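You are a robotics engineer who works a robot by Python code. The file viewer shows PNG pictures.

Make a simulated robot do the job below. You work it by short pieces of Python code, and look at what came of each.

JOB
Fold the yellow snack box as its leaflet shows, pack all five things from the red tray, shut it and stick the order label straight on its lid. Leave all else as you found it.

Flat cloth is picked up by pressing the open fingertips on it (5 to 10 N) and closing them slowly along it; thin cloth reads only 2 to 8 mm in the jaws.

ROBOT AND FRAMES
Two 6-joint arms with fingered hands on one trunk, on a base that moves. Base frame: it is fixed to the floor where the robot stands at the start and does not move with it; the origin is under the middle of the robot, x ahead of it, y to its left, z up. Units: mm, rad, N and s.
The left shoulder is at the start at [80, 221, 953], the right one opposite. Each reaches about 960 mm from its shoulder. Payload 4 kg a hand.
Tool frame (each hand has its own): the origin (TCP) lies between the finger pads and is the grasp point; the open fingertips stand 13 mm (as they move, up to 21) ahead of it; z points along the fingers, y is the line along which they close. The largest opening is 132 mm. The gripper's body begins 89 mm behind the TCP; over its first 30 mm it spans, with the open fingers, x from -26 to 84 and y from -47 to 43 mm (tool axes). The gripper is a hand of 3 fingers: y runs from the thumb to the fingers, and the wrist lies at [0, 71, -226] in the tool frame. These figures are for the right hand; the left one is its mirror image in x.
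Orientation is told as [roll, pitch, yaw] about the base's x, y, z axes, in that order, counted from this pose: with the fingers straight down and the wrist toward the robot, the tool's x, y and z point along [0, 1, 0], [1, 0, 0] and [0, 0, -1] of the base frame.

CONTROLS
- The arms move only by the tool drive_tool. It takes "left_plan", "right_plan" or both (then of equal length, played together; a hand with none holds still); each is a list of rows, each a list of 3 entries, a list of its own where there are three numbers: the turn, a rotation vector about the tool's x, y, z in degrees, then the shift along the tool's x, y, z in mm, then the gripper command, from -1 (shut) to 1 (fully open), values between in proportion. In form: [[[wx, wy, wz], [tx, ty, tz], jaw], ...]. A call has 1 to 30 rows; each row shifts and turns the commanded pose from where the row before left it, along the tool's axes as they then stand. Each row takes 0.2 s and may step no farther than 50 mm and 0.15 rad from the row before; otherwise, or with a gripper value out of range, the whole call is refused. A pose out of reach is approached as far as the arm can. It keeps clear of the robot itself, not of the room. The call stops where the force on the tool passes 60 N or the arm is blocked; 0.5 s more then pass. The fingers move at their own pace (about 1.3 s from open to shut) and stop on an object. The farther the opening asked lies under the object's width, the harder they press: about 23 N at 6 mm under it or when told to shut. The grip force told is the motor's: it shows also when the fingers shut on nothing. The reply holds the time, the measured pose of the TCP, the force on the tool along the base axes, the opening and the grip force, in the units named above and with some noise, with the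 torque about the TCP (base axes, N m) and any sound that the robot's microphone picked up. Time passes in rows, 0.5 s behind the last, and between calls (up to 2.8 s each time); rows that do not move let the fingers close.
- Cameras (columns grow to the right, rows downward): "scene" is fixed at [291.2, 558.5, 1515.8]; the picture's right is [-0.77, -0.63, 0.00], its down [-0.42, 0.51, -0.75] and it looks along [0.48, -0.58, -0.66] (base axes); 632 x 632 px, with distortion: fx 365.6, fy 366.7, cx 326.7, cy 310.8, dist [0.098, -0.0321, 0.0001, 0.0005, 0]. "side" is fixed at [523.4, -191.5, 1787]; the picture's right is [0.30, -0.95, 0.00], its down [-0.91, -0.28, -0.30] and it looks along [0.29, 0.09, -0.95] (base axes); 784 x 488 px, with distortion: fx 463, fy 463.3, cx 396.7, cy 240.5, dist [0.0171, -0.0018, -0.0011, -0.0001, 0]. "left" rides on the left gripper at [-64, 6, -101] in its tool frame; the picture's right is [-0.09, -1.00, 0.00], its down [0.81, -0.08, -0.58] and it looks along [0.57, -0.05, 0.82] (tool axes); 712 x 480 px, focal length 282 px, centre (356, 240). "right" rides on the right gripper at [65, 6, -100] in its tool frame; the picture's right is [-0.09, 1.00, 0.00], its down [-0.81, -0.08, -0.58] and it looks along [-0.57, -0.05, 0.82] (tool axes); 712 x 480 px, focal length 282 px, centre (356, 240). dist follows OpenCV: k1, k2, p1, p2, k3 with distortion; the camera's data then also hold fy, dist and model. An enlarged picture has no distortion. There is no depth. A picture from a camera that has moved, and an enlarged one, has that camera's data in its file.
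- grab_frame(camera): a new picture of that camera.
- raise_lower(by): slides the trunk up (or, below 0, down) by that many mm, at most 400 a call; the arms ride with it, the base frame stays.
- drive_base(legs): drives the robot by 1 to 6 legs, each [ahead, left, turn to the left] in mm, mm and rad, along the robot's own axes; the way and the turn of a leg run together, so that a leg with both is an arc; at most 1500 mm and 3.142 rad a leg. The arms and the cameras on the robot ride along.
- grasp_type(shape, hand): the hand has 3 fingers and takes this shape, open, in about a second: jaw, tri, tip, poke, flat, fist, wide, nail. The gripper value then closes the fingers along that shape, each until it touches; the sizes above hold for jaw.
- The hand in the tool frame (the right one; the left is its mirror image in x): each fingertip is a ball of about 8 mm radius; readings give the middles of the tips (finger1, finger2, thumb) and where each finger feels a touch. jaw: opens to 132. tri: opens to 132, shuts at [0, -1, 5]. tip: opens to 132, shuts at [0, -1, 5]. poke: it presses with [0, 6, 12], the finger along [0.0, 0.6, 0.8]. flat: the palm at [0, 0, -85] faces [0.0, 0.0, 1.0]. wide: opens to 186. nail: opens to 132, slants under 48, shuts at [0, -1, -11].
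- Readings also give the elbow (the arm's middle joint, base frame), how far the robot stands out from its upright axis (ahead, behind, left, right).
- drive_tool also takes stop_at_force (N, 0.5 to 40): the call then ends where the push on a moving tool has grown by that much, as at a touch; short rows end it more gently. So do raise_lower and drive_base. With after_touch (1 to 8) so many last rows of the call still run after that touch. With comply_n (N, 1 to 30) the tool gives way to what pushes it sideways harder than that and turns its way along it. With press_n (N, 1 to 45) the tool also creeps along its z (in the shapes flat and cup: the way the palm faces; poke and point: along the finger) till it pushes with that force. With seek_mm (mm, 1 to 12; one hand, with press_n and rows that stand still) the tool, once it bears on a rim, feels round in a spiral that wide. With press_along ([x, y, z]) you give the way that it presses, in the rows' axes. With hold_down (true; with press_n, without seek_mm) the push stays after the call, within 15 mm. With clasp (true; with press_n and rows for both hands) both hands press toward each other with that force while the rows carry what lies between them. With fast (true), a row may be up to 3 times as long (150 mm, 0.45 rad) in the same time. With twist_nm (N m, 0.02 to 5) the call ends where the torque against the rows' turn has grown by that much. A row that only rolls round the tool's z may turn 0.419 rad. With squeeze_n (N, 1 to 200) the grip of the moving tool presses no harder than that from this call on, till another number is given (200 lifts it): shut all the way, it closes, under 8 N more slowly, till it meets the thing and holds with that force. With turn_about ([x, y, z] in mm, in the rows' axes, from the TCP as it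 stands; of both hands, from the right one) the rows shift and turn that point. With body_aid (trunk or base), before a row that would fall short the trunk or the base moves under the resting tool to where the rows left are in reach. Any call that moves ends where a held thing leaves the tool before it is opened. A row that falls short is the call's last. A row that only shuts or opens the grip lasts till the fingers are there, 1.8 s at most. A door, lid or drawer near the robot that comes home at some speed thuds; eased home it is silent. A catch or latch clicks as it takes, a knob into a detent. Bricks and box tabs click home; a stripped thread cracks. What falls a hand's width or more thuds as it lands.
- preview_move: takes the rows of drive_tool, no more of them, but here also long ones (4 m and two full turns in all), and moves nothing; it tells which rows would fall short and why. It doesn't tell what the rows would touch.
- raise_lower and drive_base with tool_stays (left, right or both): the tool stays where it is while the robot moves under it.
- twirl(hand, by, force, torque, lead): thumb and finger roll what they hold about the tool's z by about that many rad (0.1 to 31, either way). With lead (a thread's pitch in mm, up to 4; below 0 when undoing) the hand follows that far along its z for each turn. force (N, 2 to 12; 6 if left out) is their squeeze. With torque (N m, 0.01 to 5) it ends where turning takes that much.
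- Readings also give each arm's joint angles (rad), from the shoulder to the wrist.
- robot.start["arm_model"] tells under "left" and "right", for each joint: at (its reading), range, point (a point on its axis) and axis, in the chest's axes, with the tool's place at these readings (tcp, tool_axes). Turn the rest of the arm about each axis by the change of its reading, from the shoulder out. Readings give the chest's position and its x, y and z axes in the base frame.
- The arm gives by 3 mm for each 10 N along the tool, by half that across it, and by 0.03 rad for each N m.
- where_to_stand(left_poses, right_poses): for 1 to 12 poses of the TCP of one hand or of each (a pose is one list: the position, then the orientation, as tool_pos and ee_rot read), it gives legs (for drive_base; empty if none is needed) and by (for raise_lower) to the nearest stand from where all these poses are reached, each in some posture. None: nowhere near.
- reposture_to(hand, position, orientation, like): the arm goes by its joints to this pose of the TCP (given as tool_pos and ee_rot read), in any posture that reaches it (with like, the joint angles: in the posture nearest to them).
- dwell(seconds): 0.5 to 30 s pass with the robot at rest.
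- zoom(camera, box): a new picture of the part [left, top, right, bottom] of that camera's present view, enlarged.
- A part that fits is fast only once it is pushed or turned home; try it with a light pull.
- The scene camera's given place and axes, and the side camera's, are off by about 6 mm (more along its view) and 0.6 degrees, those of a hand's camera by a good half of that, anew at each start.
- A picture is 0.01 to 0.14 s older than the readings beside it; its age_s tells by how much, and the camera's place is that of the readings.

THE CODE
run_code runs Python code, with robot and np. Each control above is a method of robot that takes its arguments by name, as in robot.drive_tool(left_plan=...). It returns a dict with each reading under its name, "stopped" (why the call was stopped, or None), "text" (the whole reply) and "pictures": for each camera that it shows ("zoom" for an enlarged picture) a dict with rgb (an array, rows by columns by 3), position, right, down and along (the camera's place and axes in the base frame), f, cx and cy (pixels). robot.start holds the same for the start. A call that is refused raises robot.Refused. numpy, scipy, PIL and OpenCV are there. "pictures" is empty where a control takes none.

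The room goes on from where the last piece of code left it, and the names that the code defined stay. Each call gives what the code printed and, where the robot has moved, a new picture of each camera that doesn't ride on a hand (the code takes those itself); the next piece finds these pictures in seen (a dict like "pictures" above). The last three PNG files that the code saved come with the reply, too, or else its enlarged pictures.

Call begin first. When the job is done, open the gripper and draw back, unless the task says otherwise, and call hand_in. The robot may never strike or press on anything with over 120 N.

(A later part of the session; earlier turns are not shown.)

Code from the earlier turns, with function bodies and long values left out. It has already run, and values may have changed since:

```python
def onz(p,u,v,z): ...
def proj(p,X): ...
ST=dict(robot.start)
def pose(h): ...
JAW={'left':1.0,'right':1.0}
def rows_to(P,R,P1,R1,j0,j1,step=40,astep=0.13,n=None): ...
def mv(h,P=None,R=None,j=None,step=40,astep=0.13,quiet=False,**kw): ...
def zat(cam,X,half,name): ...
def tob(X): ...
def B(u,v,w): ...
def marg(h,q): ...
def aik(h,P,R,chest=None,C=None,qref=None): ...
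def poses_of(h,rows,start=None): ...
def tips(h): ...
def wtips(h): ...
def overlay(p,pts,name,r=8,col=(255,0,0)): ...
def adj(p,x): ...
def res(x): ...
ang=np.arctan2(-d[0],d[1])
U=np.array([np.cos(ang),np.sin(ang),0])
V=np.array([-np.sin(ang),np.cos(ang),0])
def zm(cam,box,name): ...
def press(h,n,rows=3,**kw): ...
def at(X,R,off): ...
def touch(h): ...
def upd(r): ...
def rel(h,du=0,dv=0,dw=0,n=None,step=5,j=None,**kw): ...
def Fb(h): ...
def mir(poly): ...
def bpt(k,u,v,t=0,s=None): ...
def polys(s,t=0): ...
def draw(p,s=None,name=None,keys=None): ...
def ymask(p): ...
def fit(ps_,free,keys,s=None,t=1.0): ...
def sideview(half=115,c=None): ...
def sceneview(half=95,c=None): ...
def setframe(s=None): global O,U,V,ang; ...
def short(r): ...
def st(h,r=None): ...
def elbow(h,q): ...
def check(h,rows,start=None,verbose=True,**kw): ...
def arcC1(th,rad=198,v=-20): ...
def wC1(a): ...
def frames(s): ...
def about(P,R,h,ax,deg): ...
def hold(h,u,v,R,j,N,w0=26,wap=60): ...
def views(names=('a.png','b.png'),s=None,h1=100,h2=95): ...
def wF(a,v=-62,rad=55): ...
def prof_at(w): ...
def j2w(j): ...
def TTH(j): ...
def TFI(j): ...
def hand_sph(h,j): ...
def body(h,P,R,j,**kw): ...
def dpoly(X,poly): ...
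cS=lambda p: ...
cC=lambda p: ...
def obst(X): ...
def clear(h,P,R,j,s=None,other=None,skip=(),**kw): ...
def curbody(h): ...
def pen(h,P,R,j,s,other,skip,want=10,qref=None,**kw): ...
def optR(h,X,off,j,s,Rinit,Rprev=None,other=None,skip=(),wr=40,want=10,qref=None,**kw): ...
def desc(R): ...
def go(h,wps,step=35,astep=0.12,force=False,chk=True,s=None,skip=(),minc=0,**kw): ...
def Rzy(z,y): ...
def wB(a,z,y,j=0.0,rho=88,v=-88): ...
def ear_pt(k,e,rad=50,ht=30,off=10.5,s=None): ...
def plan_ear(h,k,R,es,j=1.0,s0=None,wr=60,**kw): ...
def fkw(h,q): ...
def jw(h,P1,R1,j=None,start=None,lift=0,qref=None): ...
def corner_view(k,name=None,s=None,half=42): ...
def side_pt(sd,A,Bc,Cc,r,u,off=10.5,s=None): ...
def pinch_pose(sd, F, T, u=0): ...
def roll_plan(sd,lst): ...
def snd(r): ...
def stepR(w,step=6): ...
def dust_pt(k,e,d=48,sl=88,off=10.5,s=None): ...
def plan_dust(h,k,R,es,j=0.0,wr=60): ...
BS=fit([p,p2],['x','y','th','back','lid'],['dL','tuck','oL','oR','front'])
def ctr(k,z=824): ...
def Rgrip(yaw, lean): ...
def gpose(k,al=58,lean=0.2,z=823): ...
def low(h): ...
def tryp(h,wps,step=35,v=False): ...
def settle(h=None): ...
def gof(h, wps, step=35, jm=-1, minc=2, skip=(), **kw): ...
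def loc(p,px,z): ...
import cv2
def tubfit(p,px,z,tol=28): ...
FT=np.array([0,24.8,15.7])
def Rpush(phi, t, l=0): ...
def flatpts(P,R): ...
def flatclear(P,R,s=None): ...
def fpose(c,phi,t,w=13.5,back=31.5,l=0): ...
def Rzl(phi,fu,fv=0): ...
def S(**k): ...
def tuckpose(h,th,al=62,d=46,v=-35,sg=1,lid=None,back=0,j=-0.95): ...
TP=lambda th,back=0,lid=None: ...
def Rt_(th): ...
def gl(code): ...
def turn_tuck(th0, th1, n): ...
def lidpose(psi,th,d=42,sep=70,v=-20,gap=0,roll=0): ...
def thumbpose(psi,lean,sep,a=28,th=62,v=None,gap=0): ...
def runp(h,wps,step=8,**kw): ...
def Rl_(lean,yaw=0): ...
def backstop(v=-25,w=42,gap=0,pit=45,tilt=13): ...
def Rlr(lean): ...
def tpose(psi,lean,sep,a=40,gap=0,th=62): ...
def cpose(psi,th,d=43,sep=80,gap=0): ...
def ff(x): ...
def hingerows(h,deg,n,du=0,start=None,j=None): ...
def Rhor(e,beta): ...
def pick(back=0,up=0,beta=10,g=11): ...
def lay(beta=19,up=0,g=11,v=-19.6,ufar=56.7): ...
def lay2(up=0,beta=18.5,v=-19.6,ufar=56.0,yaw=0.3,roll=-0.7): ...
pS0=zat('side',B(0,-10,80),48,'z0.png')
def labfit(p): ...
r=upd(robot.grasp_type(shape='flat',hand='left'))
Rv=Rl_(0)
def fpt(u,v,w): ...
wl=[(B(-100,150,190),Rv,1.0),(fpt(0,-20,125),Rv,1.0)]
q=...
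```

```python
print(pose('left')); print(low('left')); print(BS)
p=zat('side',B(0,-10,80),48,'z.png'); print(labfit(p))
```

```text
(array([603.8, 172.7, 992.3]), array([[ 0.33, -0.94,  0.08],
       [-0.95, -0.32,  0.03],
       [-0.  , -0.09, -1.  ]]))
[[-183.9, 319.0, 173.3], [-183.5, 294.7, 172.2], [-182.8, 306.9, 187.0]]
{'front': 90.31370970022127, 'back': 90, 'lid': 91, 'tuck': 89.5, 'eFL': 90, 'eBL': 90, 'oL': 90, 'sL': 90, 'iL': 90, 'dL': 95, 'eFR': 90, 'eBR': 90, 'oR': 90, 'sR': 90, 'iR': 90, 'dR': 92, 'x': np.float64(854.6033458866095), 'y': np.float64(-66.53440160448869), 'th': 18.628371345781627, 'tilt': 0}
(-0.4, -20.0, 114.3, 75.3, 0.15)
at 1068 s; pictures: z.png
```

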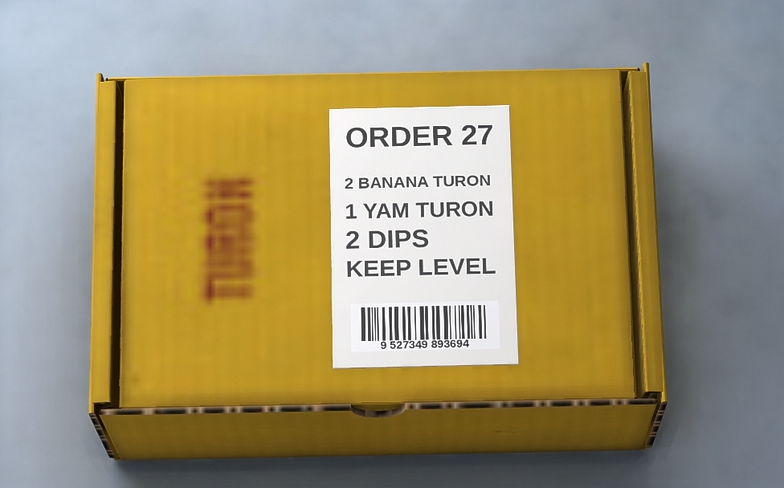

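```python
r=gof('left',wl); print(low('left')); print(pose('left'))
p=zat('scene',B(0,-10,100),70,'z.png')
```

```text
l tcp [ 26.6 -19.6 139.2] w 0.0 F [ 0.3 -0.2  0.4] touch [] 
   margin 0.18 (147.0, 'palm', 'lid', 11)
[[3.8, -8.2, 122.5], [3.2, -31.5, 123.6], [4.7, -19.4, 136.8]]
(array([886.1, -76.6, 940.2]), array([[ 0.32, -0.95, -0.  ],
       [-0.95, -0.32, -0.  ],
       [ 0.  ,  0.  , -1.  ]]))
at 1071 s; pictures: scene, side, z.png
```

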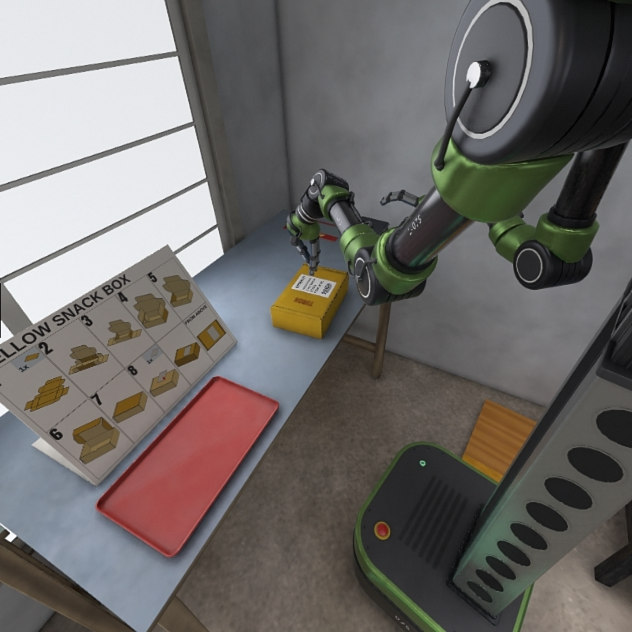

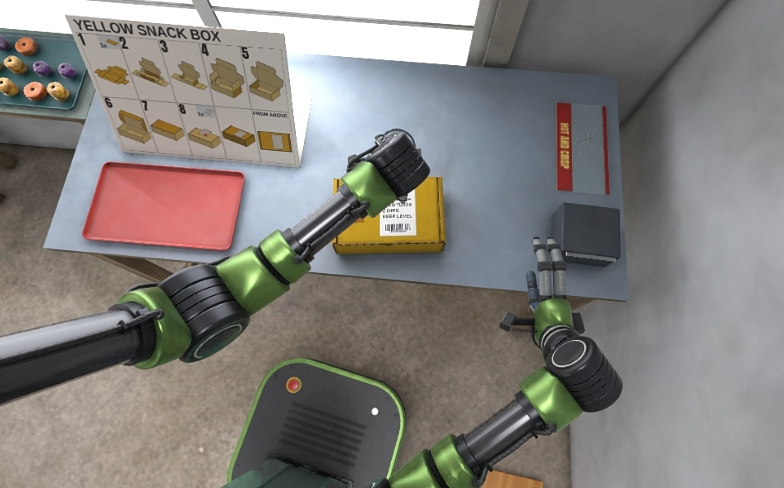

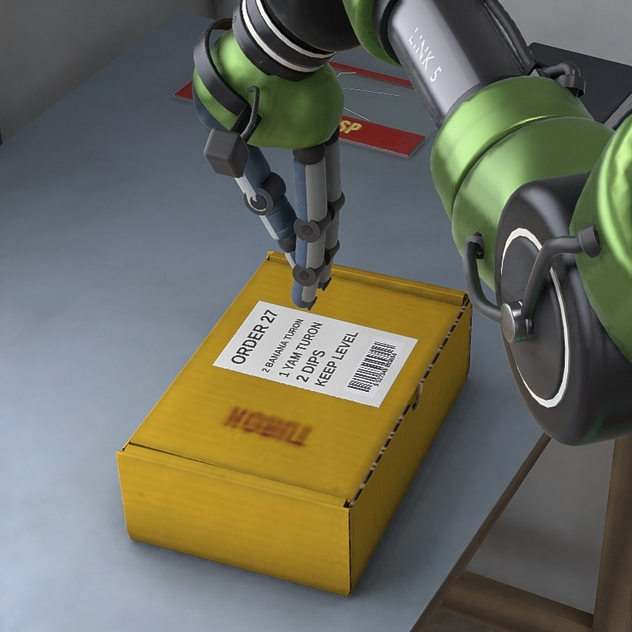

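```python
mv('left',fpt(-2,-20,94),Rv,step=15,quiet=True); print(low('left'))
r=rel('left',dw=-20,step=2,stop_at_force=2.5); st('left',r); print(r['stopped']); print(low('left')); snd(r)
p=zat('scene',B(0,-10,90),60,'z.png')
```

```text
[[-1.8, -9.7, 93.0], [-2.5, -33.0, 94.1], [-0.9, -20.8, 107.3]]
l tcp [ 19.4 -21.6  94.3] w 0.0 F [ 0.  -0.5 -0.7] touch [] stopped in row 10 (left hand): the force on the tool changed by as muc
stopped in row 10 (left hand): the force on the tool changed by as much as was asked; the commanded pose now lies on the row's line, as far along as the tool got
[[-3.4, -10.2, 77.6], [-4.0, -33.5, 78.7], [-2.5, -21.4, 91.9]]
at 1075 s; pictures: scene, side, z.png
```

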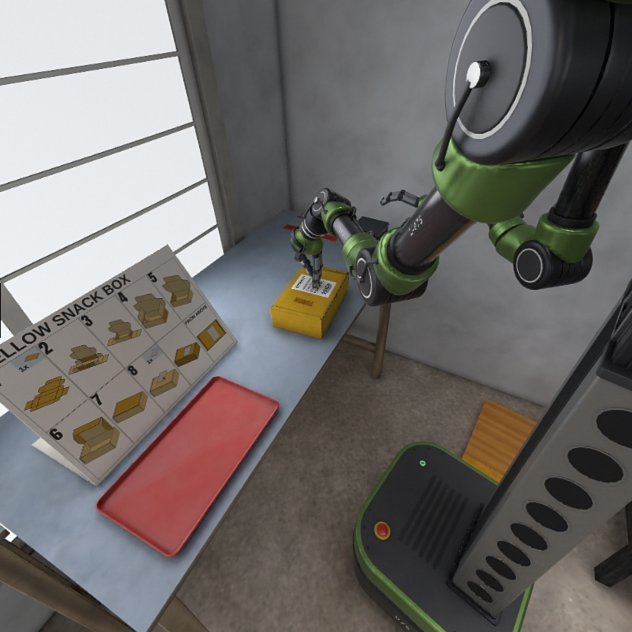

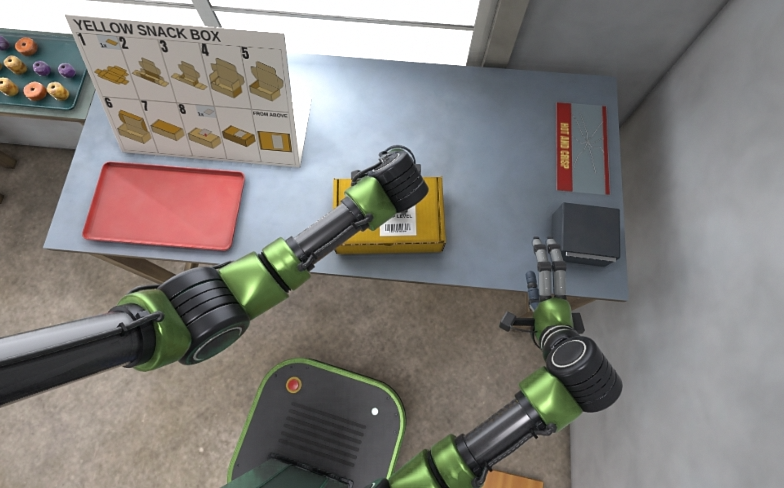

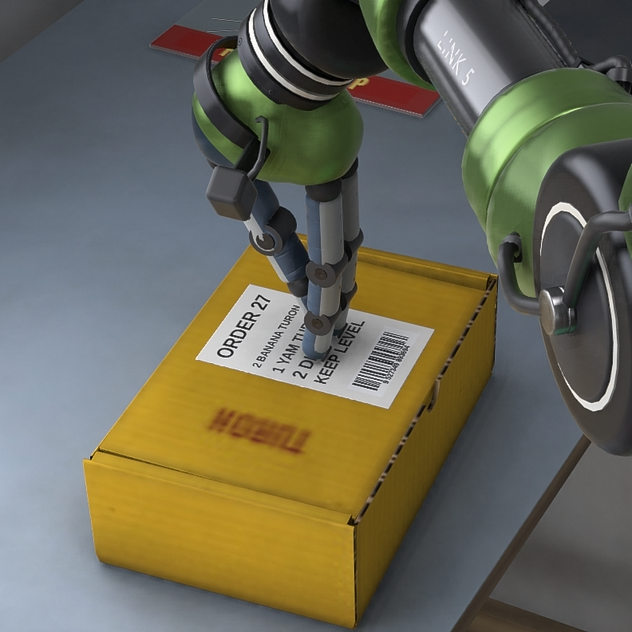

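```python
r=press('left',8,8); st('left',r); print(r['text'][:900]); print(low('left')); snd(r)
p=zat('scene',B(0,-10,90),60,'z.png')
```

```text
l tcp [ 19.5 -21.5  93.9] w 0.0 F [-0.1  2.3  7.3] touch [] 
time_s: 1076.3
left_tool_pos: [880.0, -80.7, 894.9]
left_ee_rot: [0.001, -0.006, -2.819]
left_force: [-0.8, 2.2, 7.3]
left_mean force: [-1.17, 1.31, 7.54]
left_wrist_torque: [-0.01, 0.21, -0.06]
left_width: 0.0
left_finger_force: 0.1
left_shape: flat
left_fingertips: [[-11.4, 22.8, 16.7], [11.9, 23.4, 15.6], [-0.2, 21.9, 2.4]]
left_joint angles: [-0.604, 0.482, 0.0, 1.091, -0.581, -1.173, -2.103]
left_elbow: [529.3, 92.6, 1160.8]
right_tool_pos: [793.5, -362.1, 1003.1]
right_ee_rot: [-0.05, -1.245, 0.383]
right_force: [-0.3, 0.4, -0.4]
right_mean force: [0.04, -0.1, 0.02]
right_wrist_torque: [0.03, 0.01, 0.0]
right_width: 85.4
right_finger_force: 0.0
right_shape: jaw
right_fingertips: [[12.3, 50.8, 6.7], [-13.0, 49.7, 6.1], [0.2, -52.0, 4.2]]
right_joint angles: [0.654, -0.178, 0.0, 1.986, 0.44, -1.48, -0.953]
right_elbow: [337.8, -214.7, 1098.6]
left joints allow a turn about the tool's
[[-3.3, -10.1, 77.3], [-4.0, -33.4, 78.5], [-2.4, -21.3, 91.6]]
at 1076 s; pictures: scene, side, z.png
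```

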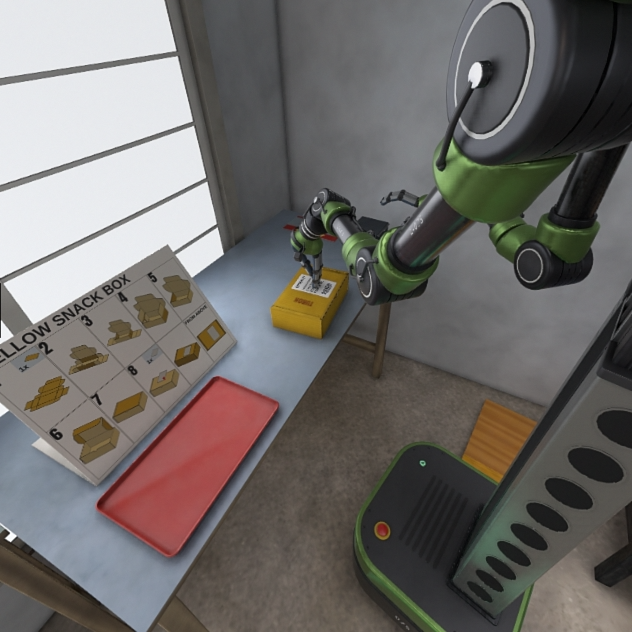

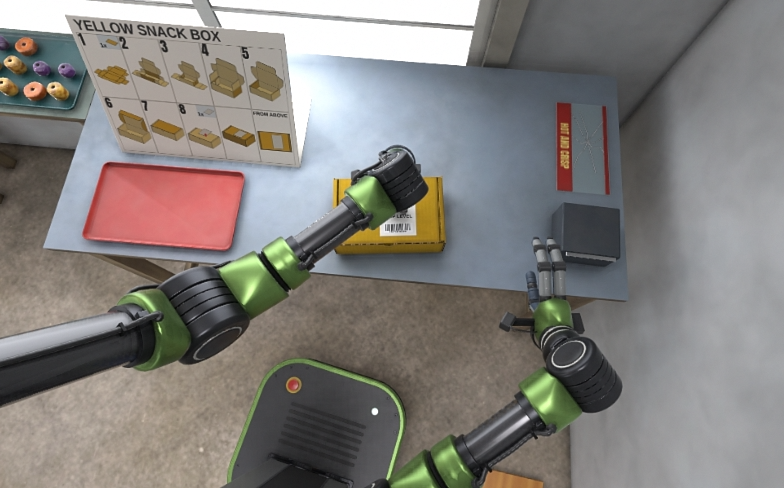

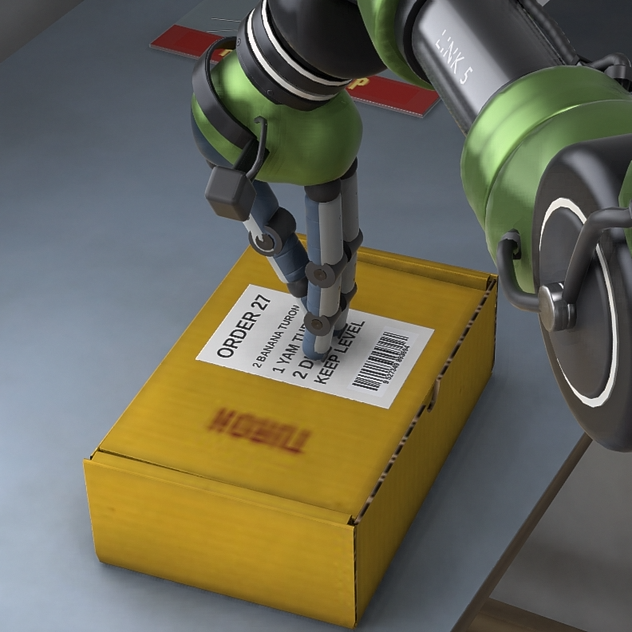

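```python
r=press('left',10,8); st('left',r); snd(r)
r=rel('left',dw=14,step=4); print(low('left'))
p=zm('side',[175,95,305,165],'z2.png')
p=zat('scene',B(0,-10,90),60,'z.png')
```

```text
l tcp [ 19.6 -21.6  93.9] w 0.0 F [-1.5  1.8  9.7] touch [] 
[[-3.3, -8.9, 86.8], [-3.9, -32.2, 88.0], [-2.4, -20.1, 101.1]]
at 1079 s; pictures: scene, side, z2.png, z.png
```

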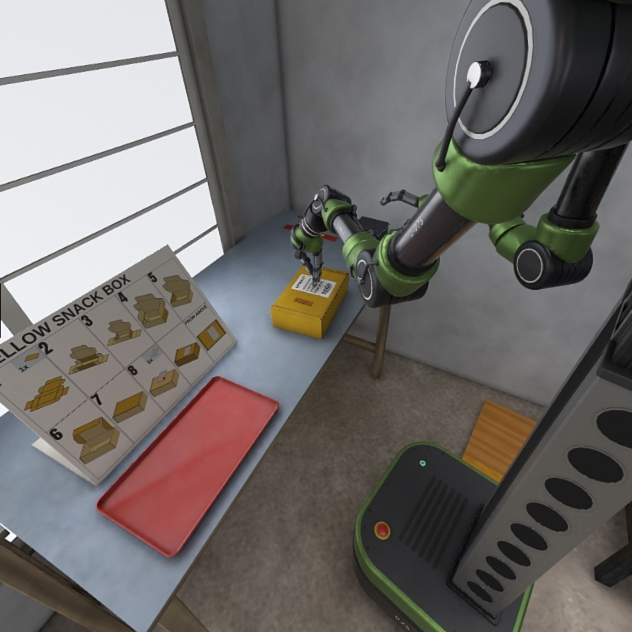

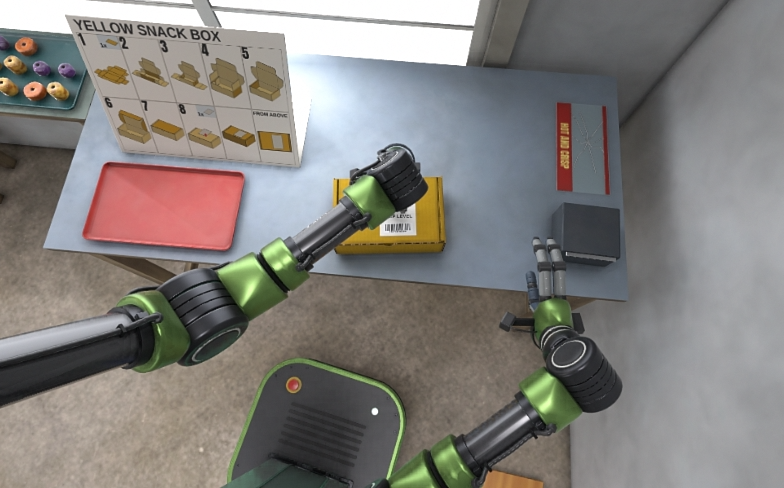

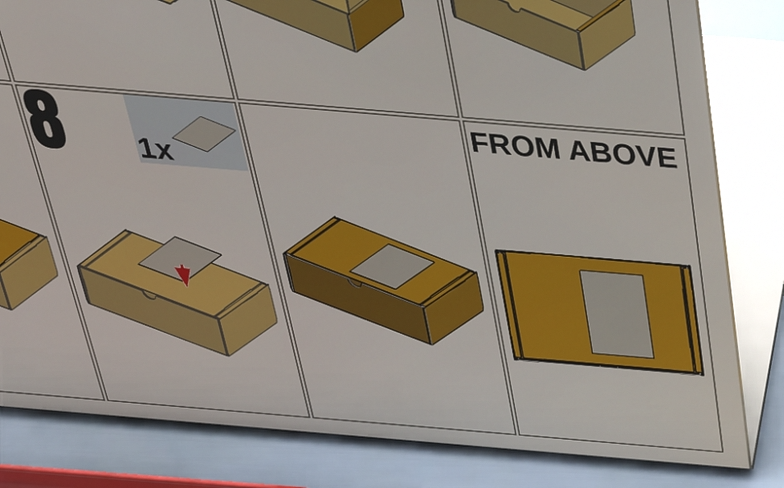

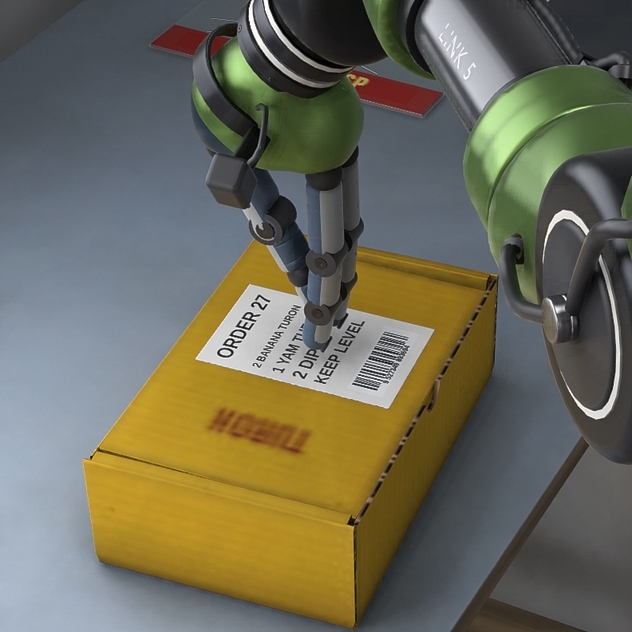

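```python
def dab(u,v,N=9):
    mv('left',fpt(u,v,90),Rv,step=15,quiet=True)
    r=rel('left',dw=-18,step=2,stop_at_force=2.5)
    r=press('left',N,6); print((u,v),low('left')[:2],np.round(r['left_mean force'],1)); snd(r)
    rel('left',dw=15,step=4)
dab(-42,-4); dab(-42,-38)
p=zat('scene',B(0,-10,90),60,'z.png')
```

```text
(-42, -4) [[-39.4, 5.2, 77.4], [-40.1, -18.1, 78.5]] [-0.7  1.2  7.8]
(-42, -38) [[-39.7, -25.1, 76.7], [-40.3, -48.4, 77.8]] [-0.7  0.3  8. ]
at 1091 s; pictures: scene, side, z.png
```

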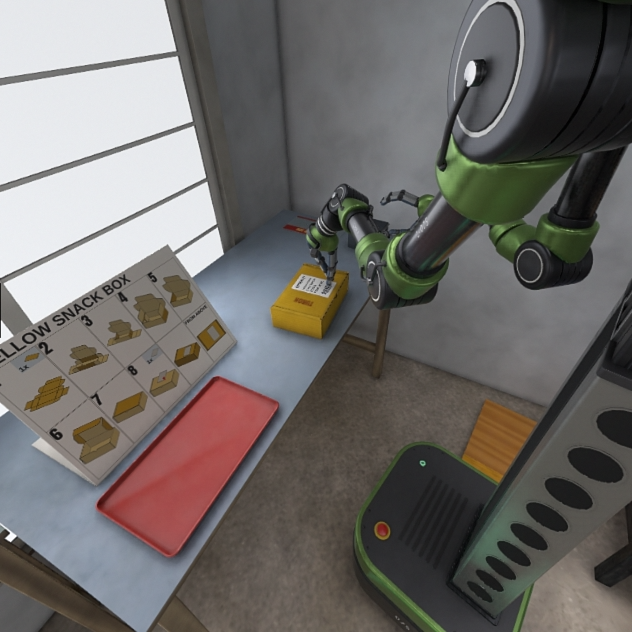

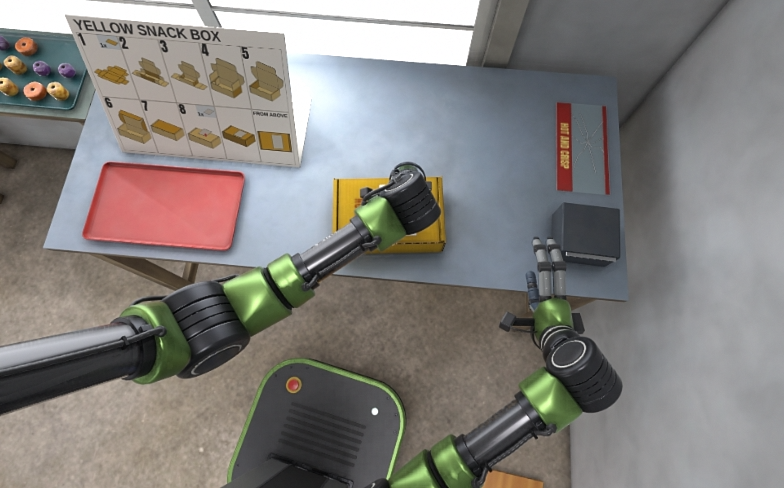

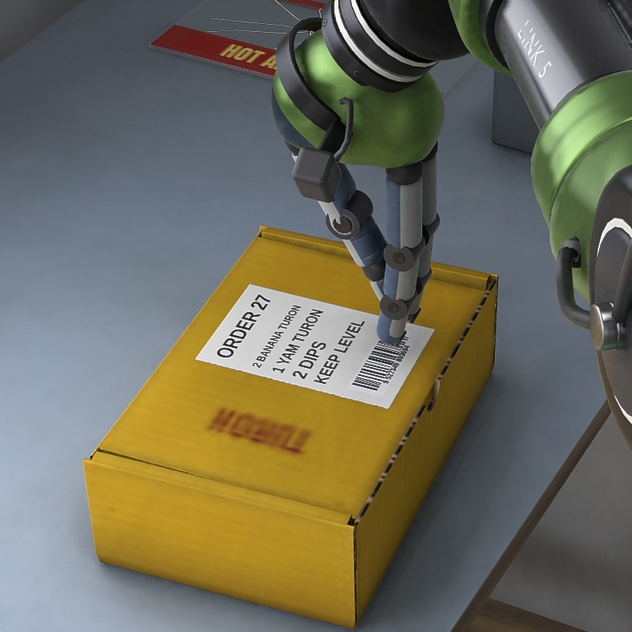

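```python
for uv in [(-44,-59),(0,-58),(44,-58),(45,-32),(45,-5),(0,-4)]:
    dab(*uv)
p=zat('scene',B(0,-10,90),60,'z.png')
```

```text
(-44, -59) [[-40.4, -48.7, 76.7], [-40.8, -72.0, 77.7]] [-0.6  1.1  8.2]
(0, -58) [[2.6, -46.5, 79.4], [1.9, -69.8, 80.5]] [-1.3  2.   8.1]
(44, -58) [[47.6, -47.0, 81.2], [47.0, -70.3, 82.4]] [-0.1  0.1  7.6]
(45, -32) [[45.6, -19.3, 80.6], [45.9, -43.7, 80.8]] [-1.3  2.   8. ]
(45, -5) [[49.3, 8.0, 82.2], [49.4, -15.7, 82.4]] [-1.2  0.6  8.2]
(0, -4) [[2.7, 5.9, 79.2], [2.1, -17.8, 80.0]] [-0.6  0.1  8.4]
at 1126 s; pictures: scene, side, z.png
```

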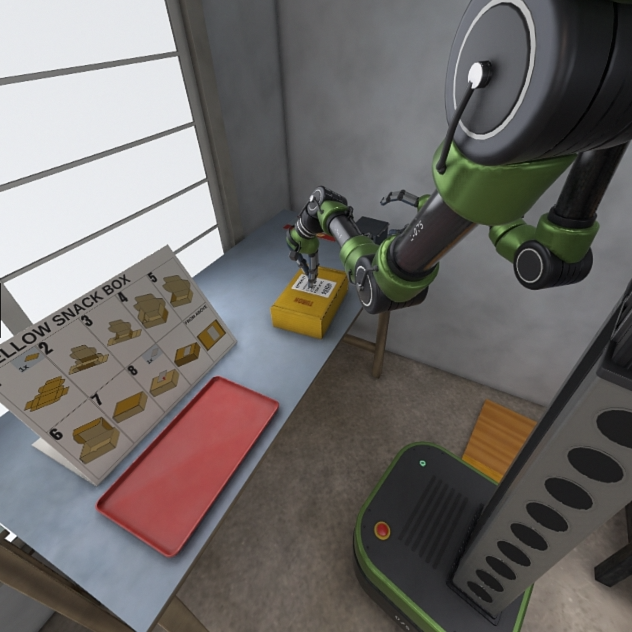

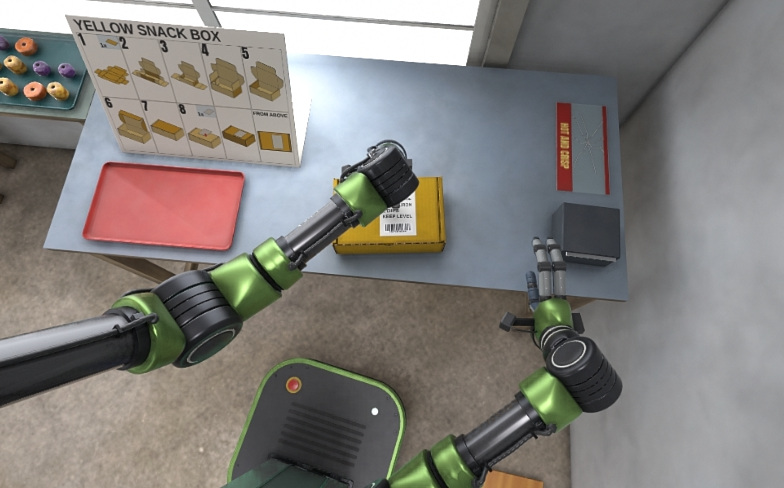

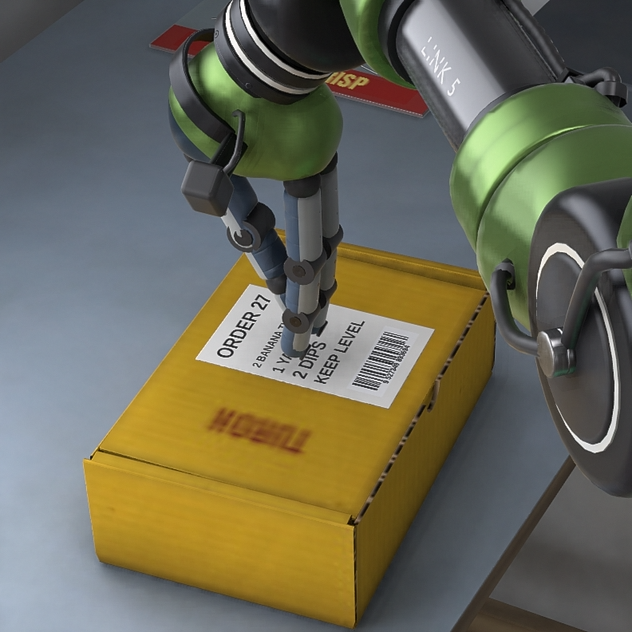

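```python
mv('left',fpt(0,-25,90),Rv,step=15,quiet=True)
c=proj(seen['scene'],B(0,0,60))[0]; bx=[float(c[0]-50),float(c[1]-50),float(c[0]+50),float(c[1]+50)]
pa=zm('scene',bx,'za.png')
r=rel('left',dw=-18,step=2,stop_at_force=2.0)
r=press('left',2.5,4); print(low('left')[:2],np.round(r['left_mean force'],1))
r=rel('left',dv=6,n=6,press_n=2.5); print(low('left')[:2],np.round(r['left_force'],1),r['stopped']); snd(r)
rel('left',dw=14,step=4)
pb=zm('scene',bx,'zb.png')
from PIL import Image
d=np.clip(128+2*(pb['rgb'].astype(int)-pa['rgb'].astype(int)),0,255).astype(np.uint8); Image.fromarray(d).save('zd.png')
```

```text
[[3.1, -12.0, 79.3], [1.6, -35.9, 79.4]] [0.4 0.  2.1]
[[2.3, -6.6, 78.8], [0.8, -30.5, 79.1]] [ 0.9 -1.   2.9] None
at 1133 s; pictures: scene, side, za.png, zb.png, zd.png
```

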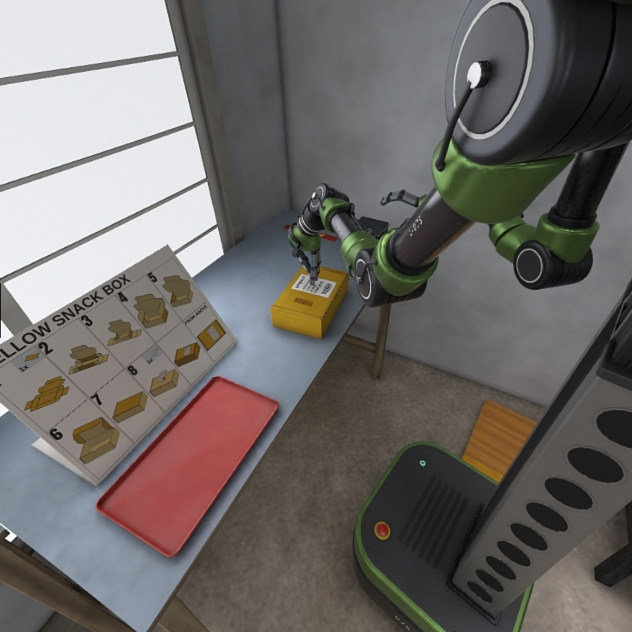

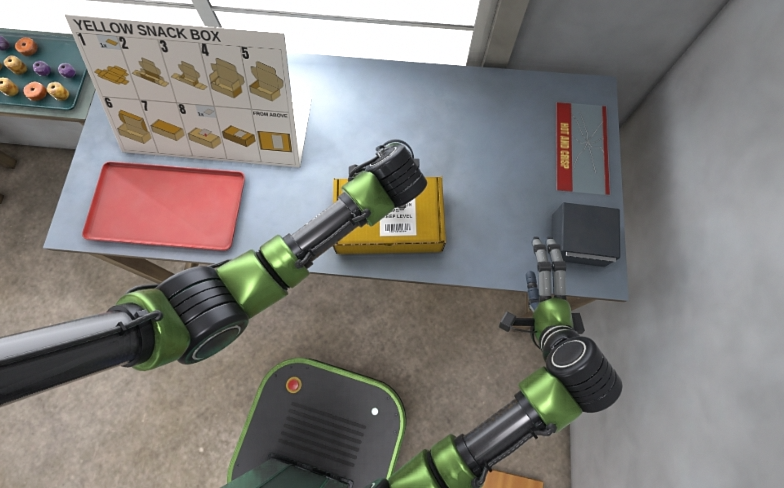

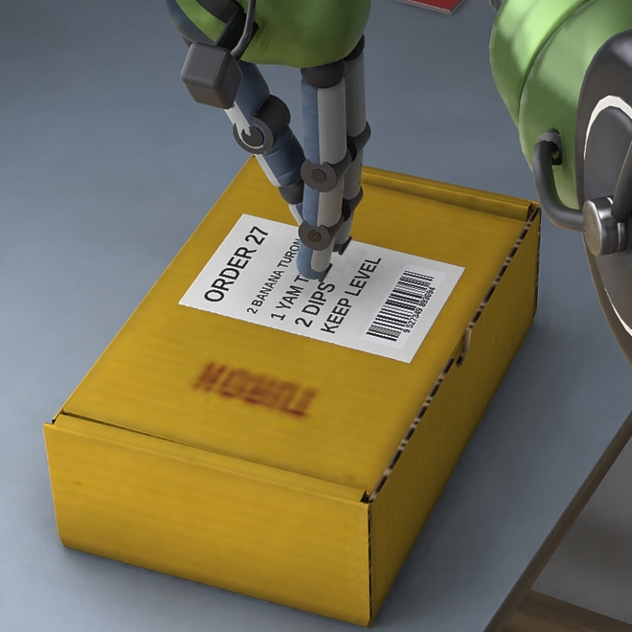

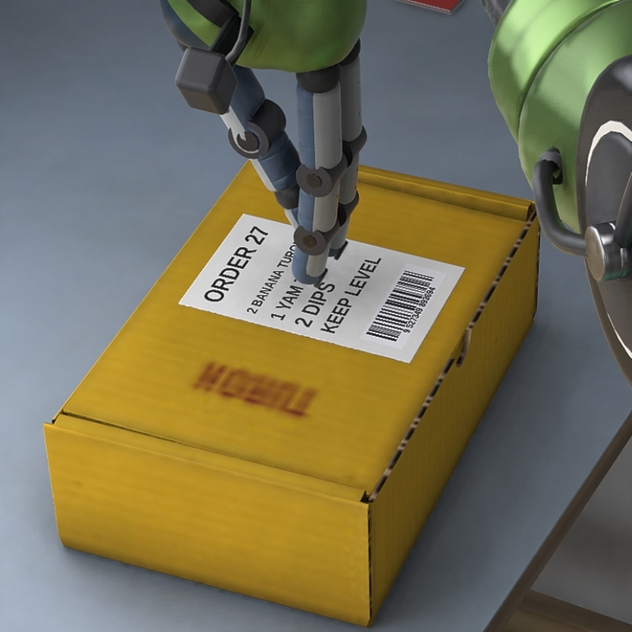

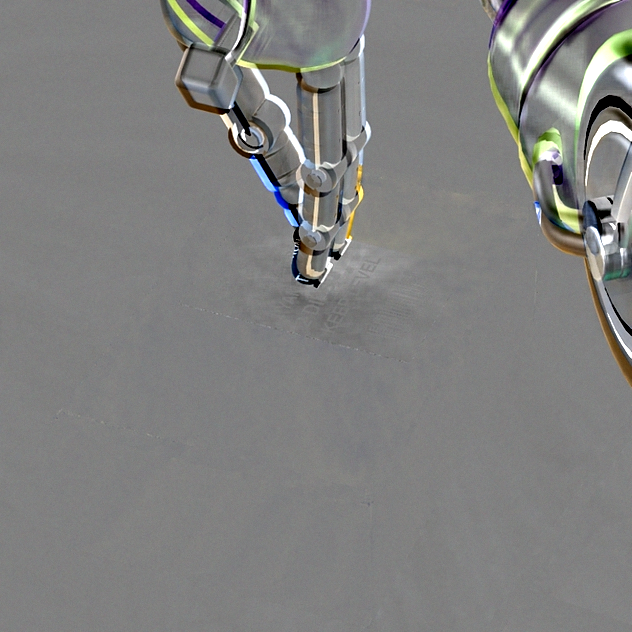

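```python
def rub(du,dv,N,n):
    P,R=pose('left'); rows=rows_to(P,R,P+du*U+dv*V,R,1.0,1.0,50,n=n)+[[[0,0,0],[0,0,0],1.0]]*3
    r=upd(robot.drive_tool(left_plan=rows,press_n=N)); F=np.array(r['left_mean force'])
    print(low('left')[:2],'F uvw',np.round([F@U,F@V,F[2]],2),r['stopped']); snd(r); return r
r=rel('left',dw=-18,step=2,stop_at_force=2.0)
r=press('left',5,5); print(low('left')[:2],np.round(r['left_mean force'],1))
rub(0,-8,5,5)
pb=zm('scene',bx,'zb.png')
d=np.clip(128+2*(pb['rgb'].astype(int)-pa['rgb'].astype(int)),0,255).astype(np.uint8); Image.fromarray(d).save('zd.png')
```

```text
[[2.4, -5.5, 79.5], [0.9, -29.4, 79.7]] [-0.4  1.1  4.4]
[[3.4, -14.7, 79.5], [1.8, -38.6, 79.6]] F uvw [-0.38  1.43  4.15] None
at 1138 s; pictures: scene, side, zb.png, zd.png
```

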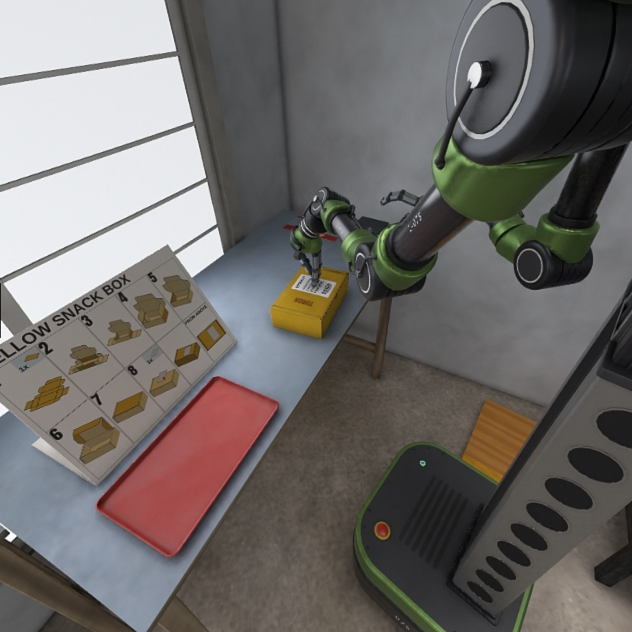

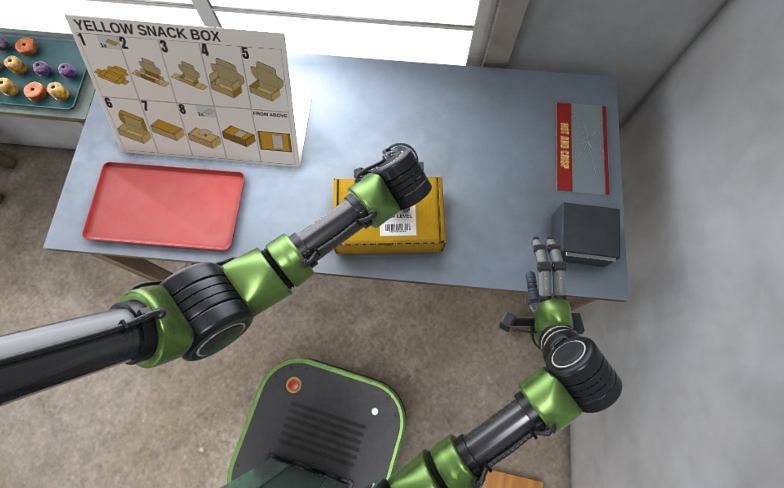

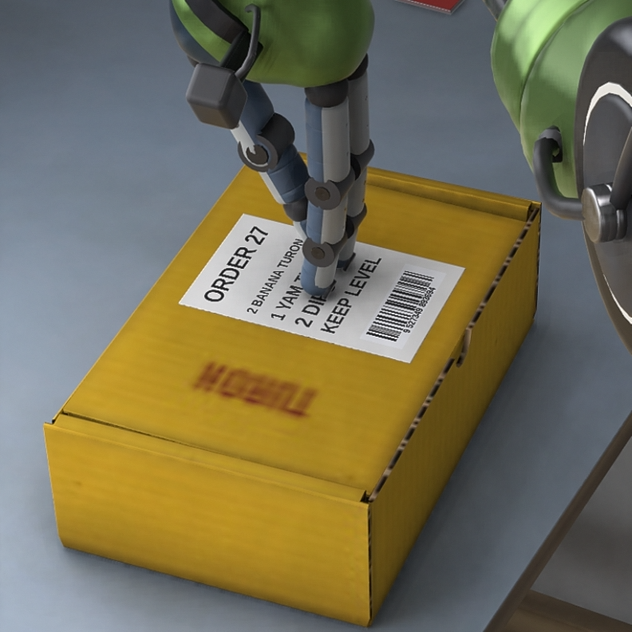

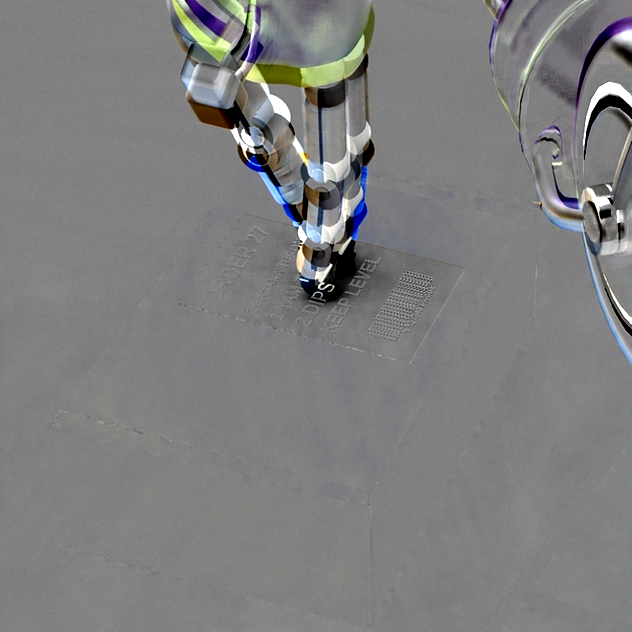

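```python
def rubto(u,v,N=8,step=8):
    t=np.array(low('left')[:2]).mean(0); du,dv=u-t[0],v-t[1]
    return rub(du,dv,N,max(2,int(np.ceil(np.hypot(du,dv)/step))))
press('left',8,4)
rubto(0,-20); rubto(46,-20); rubto(46,-2); rubto(-40,-2)
pb=zm('scene',bx,'zb.png')
d=np.clip(128+2*(pb['rgb'].astype(int)-pa['rgb'].astype(int)),0,255).astype(np.uint8); Image.fromarray(d).save('zd.png')
```

```text
[[0.7, -11.2, 78.4], [-0.7, -35.1, 78.7]] F uvw [ 0.61 -2.46  7.21] None
[[43.0, -5.5, 80.1], [41.3, -29.7, 80.9]] F uvw [-3.68 -0.05  8.9 ] None
[[48.5, 8.1, 80.2], [48.9, -16.4, 81.3]] F uvw [-1.05 -2.91  7.79] None
[[-37.1, 12.2, 77.2], [-37.6, -11.7, 77.4]] F uvw [1.82 0.07 7.09] None
at 1147 s; pictures: scene, side, zb.png, zd.png
```

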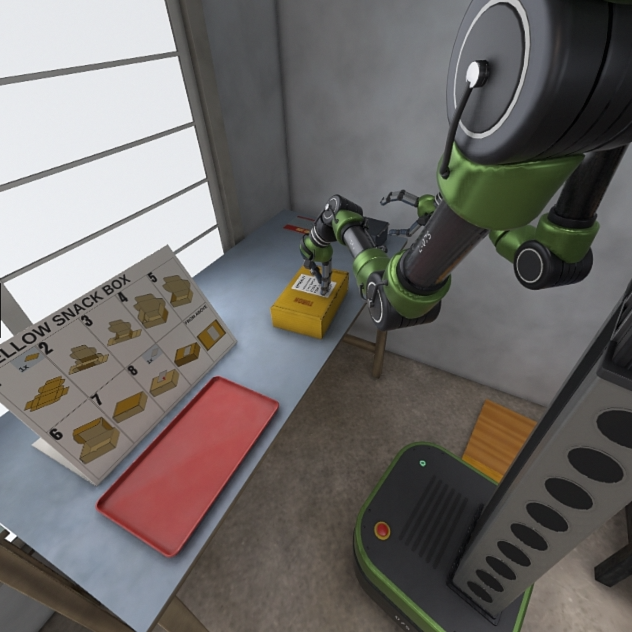

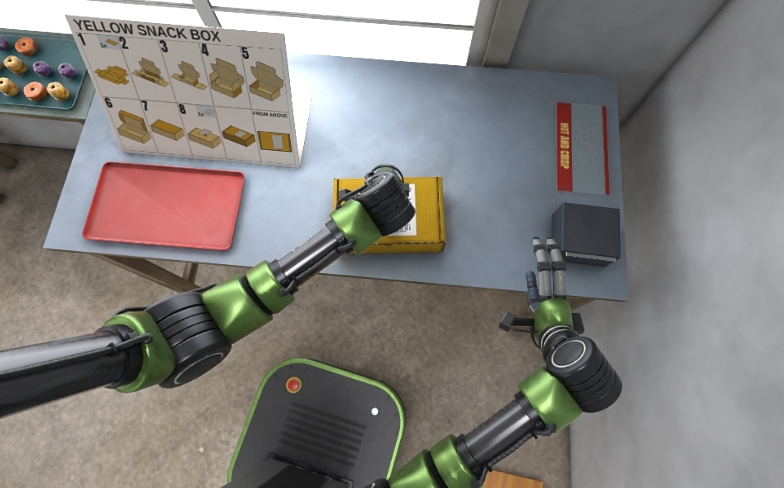

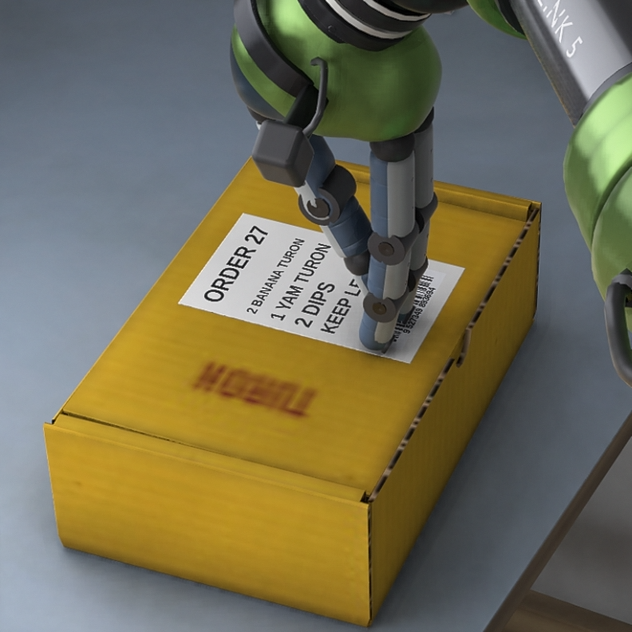

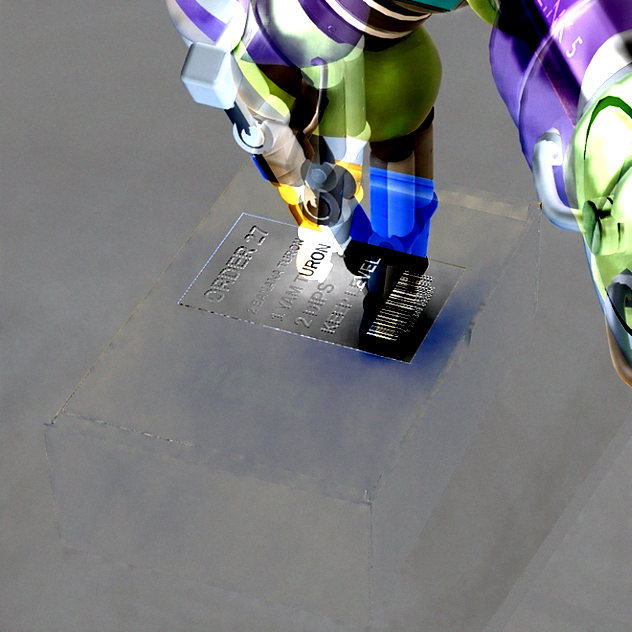

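```python
rubto(-42,-38); rubto(46,-38); rubto(0,-20)
rel('left',dw=16,step=4)
mv('left',fpt(0,-25,90),Rv,step=15,quiet=True)
pb=zm('scene',bx,'zb.png')
def shift(a,b,box):
    x0,y0,x1,y1=box
    A=cv2.cvtColor(a['rgb'],cv2.COLOR_RGB2GRAY)[y0:y1,x0:x1].astype(np.float32);Bm=cv2.cvtColor(b['rgb'],cv2.COLOR_RGB2GRAY)[y0:y1,x0:x1].astype(np.float32)
    W=np.eye(2,3,dtype=np.float32)
    cc,W=cv2.findTransformECC(A,Bm,W,cv2.MOTION_TRANSLATION,(3,100,1e-6),None,3); return np.round(W[:,2],2),round(cc,3)
def shifts(pb):
    for nm,b_ in dict(labfar=(170,250,270,320),labnear=(355,290,440,372),corner=(35,400,100,450),corner2=(340,470,400,520),print_=(180,350,330,430)).items():
        try: print(nm,shift(pa,pb,b_))
        except Exception as e: print(nm,'fail')
shifts(pb)
d=np.clip(128+2*(pb['rgb'].astype(int)-pa['rgb'].astype(int)),0,255).astype(np.uint8); Image.fromarray(d).save('zd.png')
```

```text
[[-43.8, -25.4, 77.5], [-44.5, -50.1, 76.8]] F uvw [-0.1   2.86  7.47] None
[[44.8, -26.8, 79.8], [43.0, -50.3, 79.4]] F uvw [-3.67 -0.4   8.4 ] None
[[6.0, -8.4, 79.7], [3.4, -32.1, 79.7]] F uvw [ 2.39 -0.26  8.09] None
labfar (array([-0.93, -0.22], dtype=float32), 0.99)
labnear (array([-0.92, -0.25], dtype=float32), 0.986)
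corner (array([-0.57, -0.14], dtype=float32), 0.967)
corner2 (array([-0.07, -0.11], dtype=float32), 0.994)
print_ (array([-0.96, -0.27], dtype=float32), 0.978)
at 1156 s; pictures: scene, side, zb.png, zd.png
```

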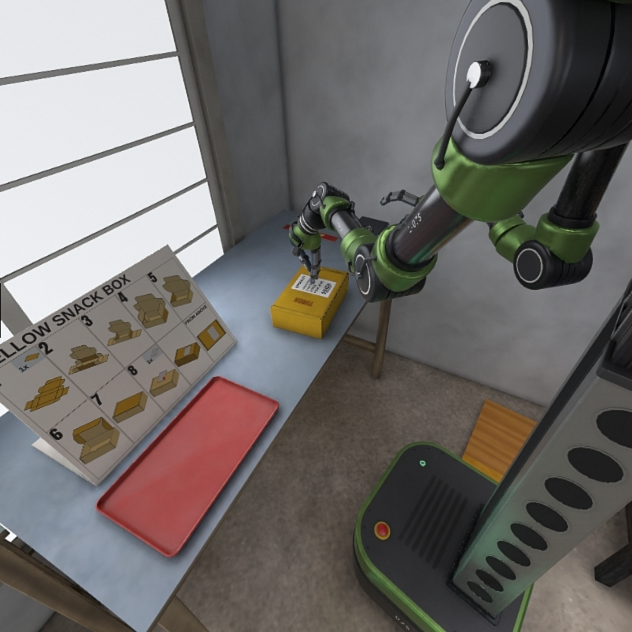

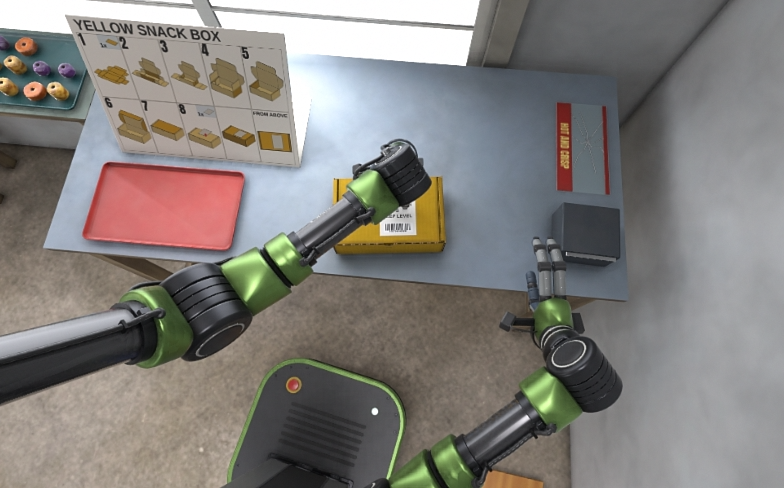

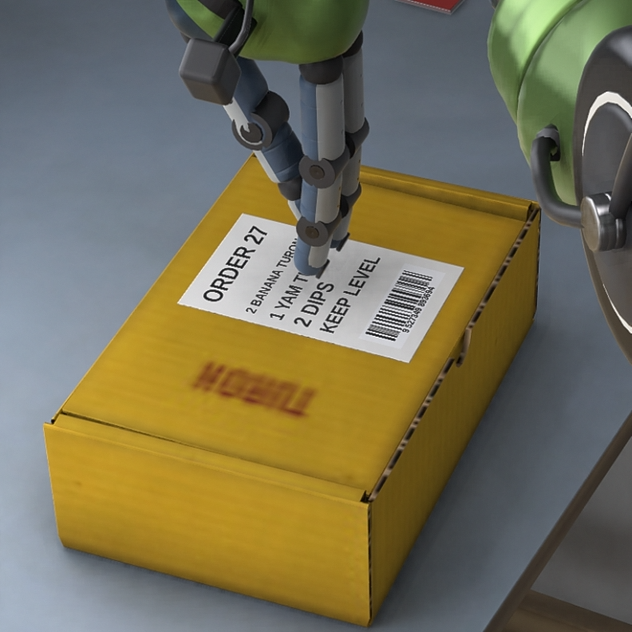

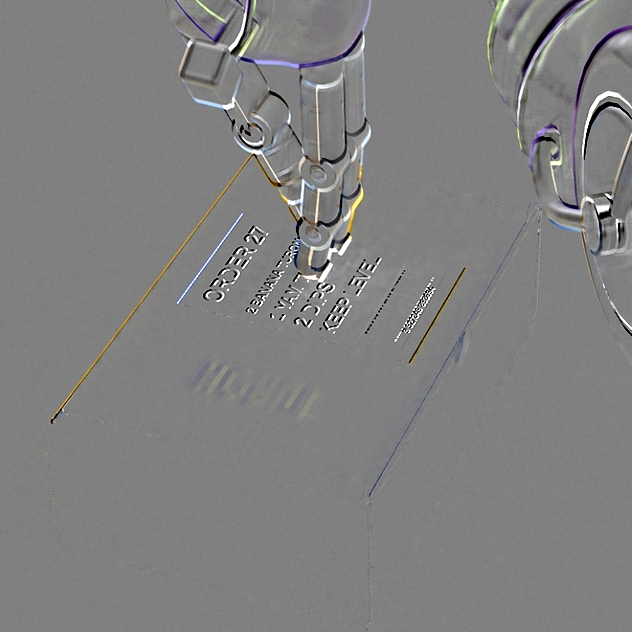

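```python
for ln,yw in [(-15,0),(-20,0),(-25,0),(-20,30),(-25,30),(-25,50),(-25,70)]:
    Rt=Rl_(ln,yw); Pt=B(-10,-20,80)-Rt@FT
    q=aik('left',Pt,Rt,qref=np.array(ST['left_joint angles']))
    print(ln,yw,None if q is None else (q.round(2),round(marg('left',q),2)))
print(ang, np.degrees(ang) if abs(ang)<7 else '', FT)
```

```text
-15 0 (array([-0.52,  0.62,  0.  ,  0.87, -0.34, -1.21, -2.23]), 0.62)
-20 0 (array([-0.49,  0.69,  0.  ,  0.74, -0.27, -1.2 , -2.26]), 0.49)
-25 0 (array([-0.47,  0.78,  0.  ,  0.55, -0.2 , -1.16, -2.29]), 0.3)
-20 30 (array([-0.48,  0.6 ,  0.  ,  0.89, -0.34, -1.41, -1.78]), 0.6)
-25 30 (array([-0.44,  0.63,  0.  ,  0.83, -0.25, -1.39, -1.82]), 0.58)
-25 50 (array([-0.44,  0.55,  0.  ,  0.97, -0.26, -1.54, -1.5 ]), 0.47)
-25 70 (array([-0.45,  0.47,  0.  ,  1.09, -0.24, -1.67, -1.17]), 0.34)
0.3251264142680565 18.628371345781627 [ 0.  24.8 15.7]
at 1156 s; pictures: none, as the robot has not moved
```

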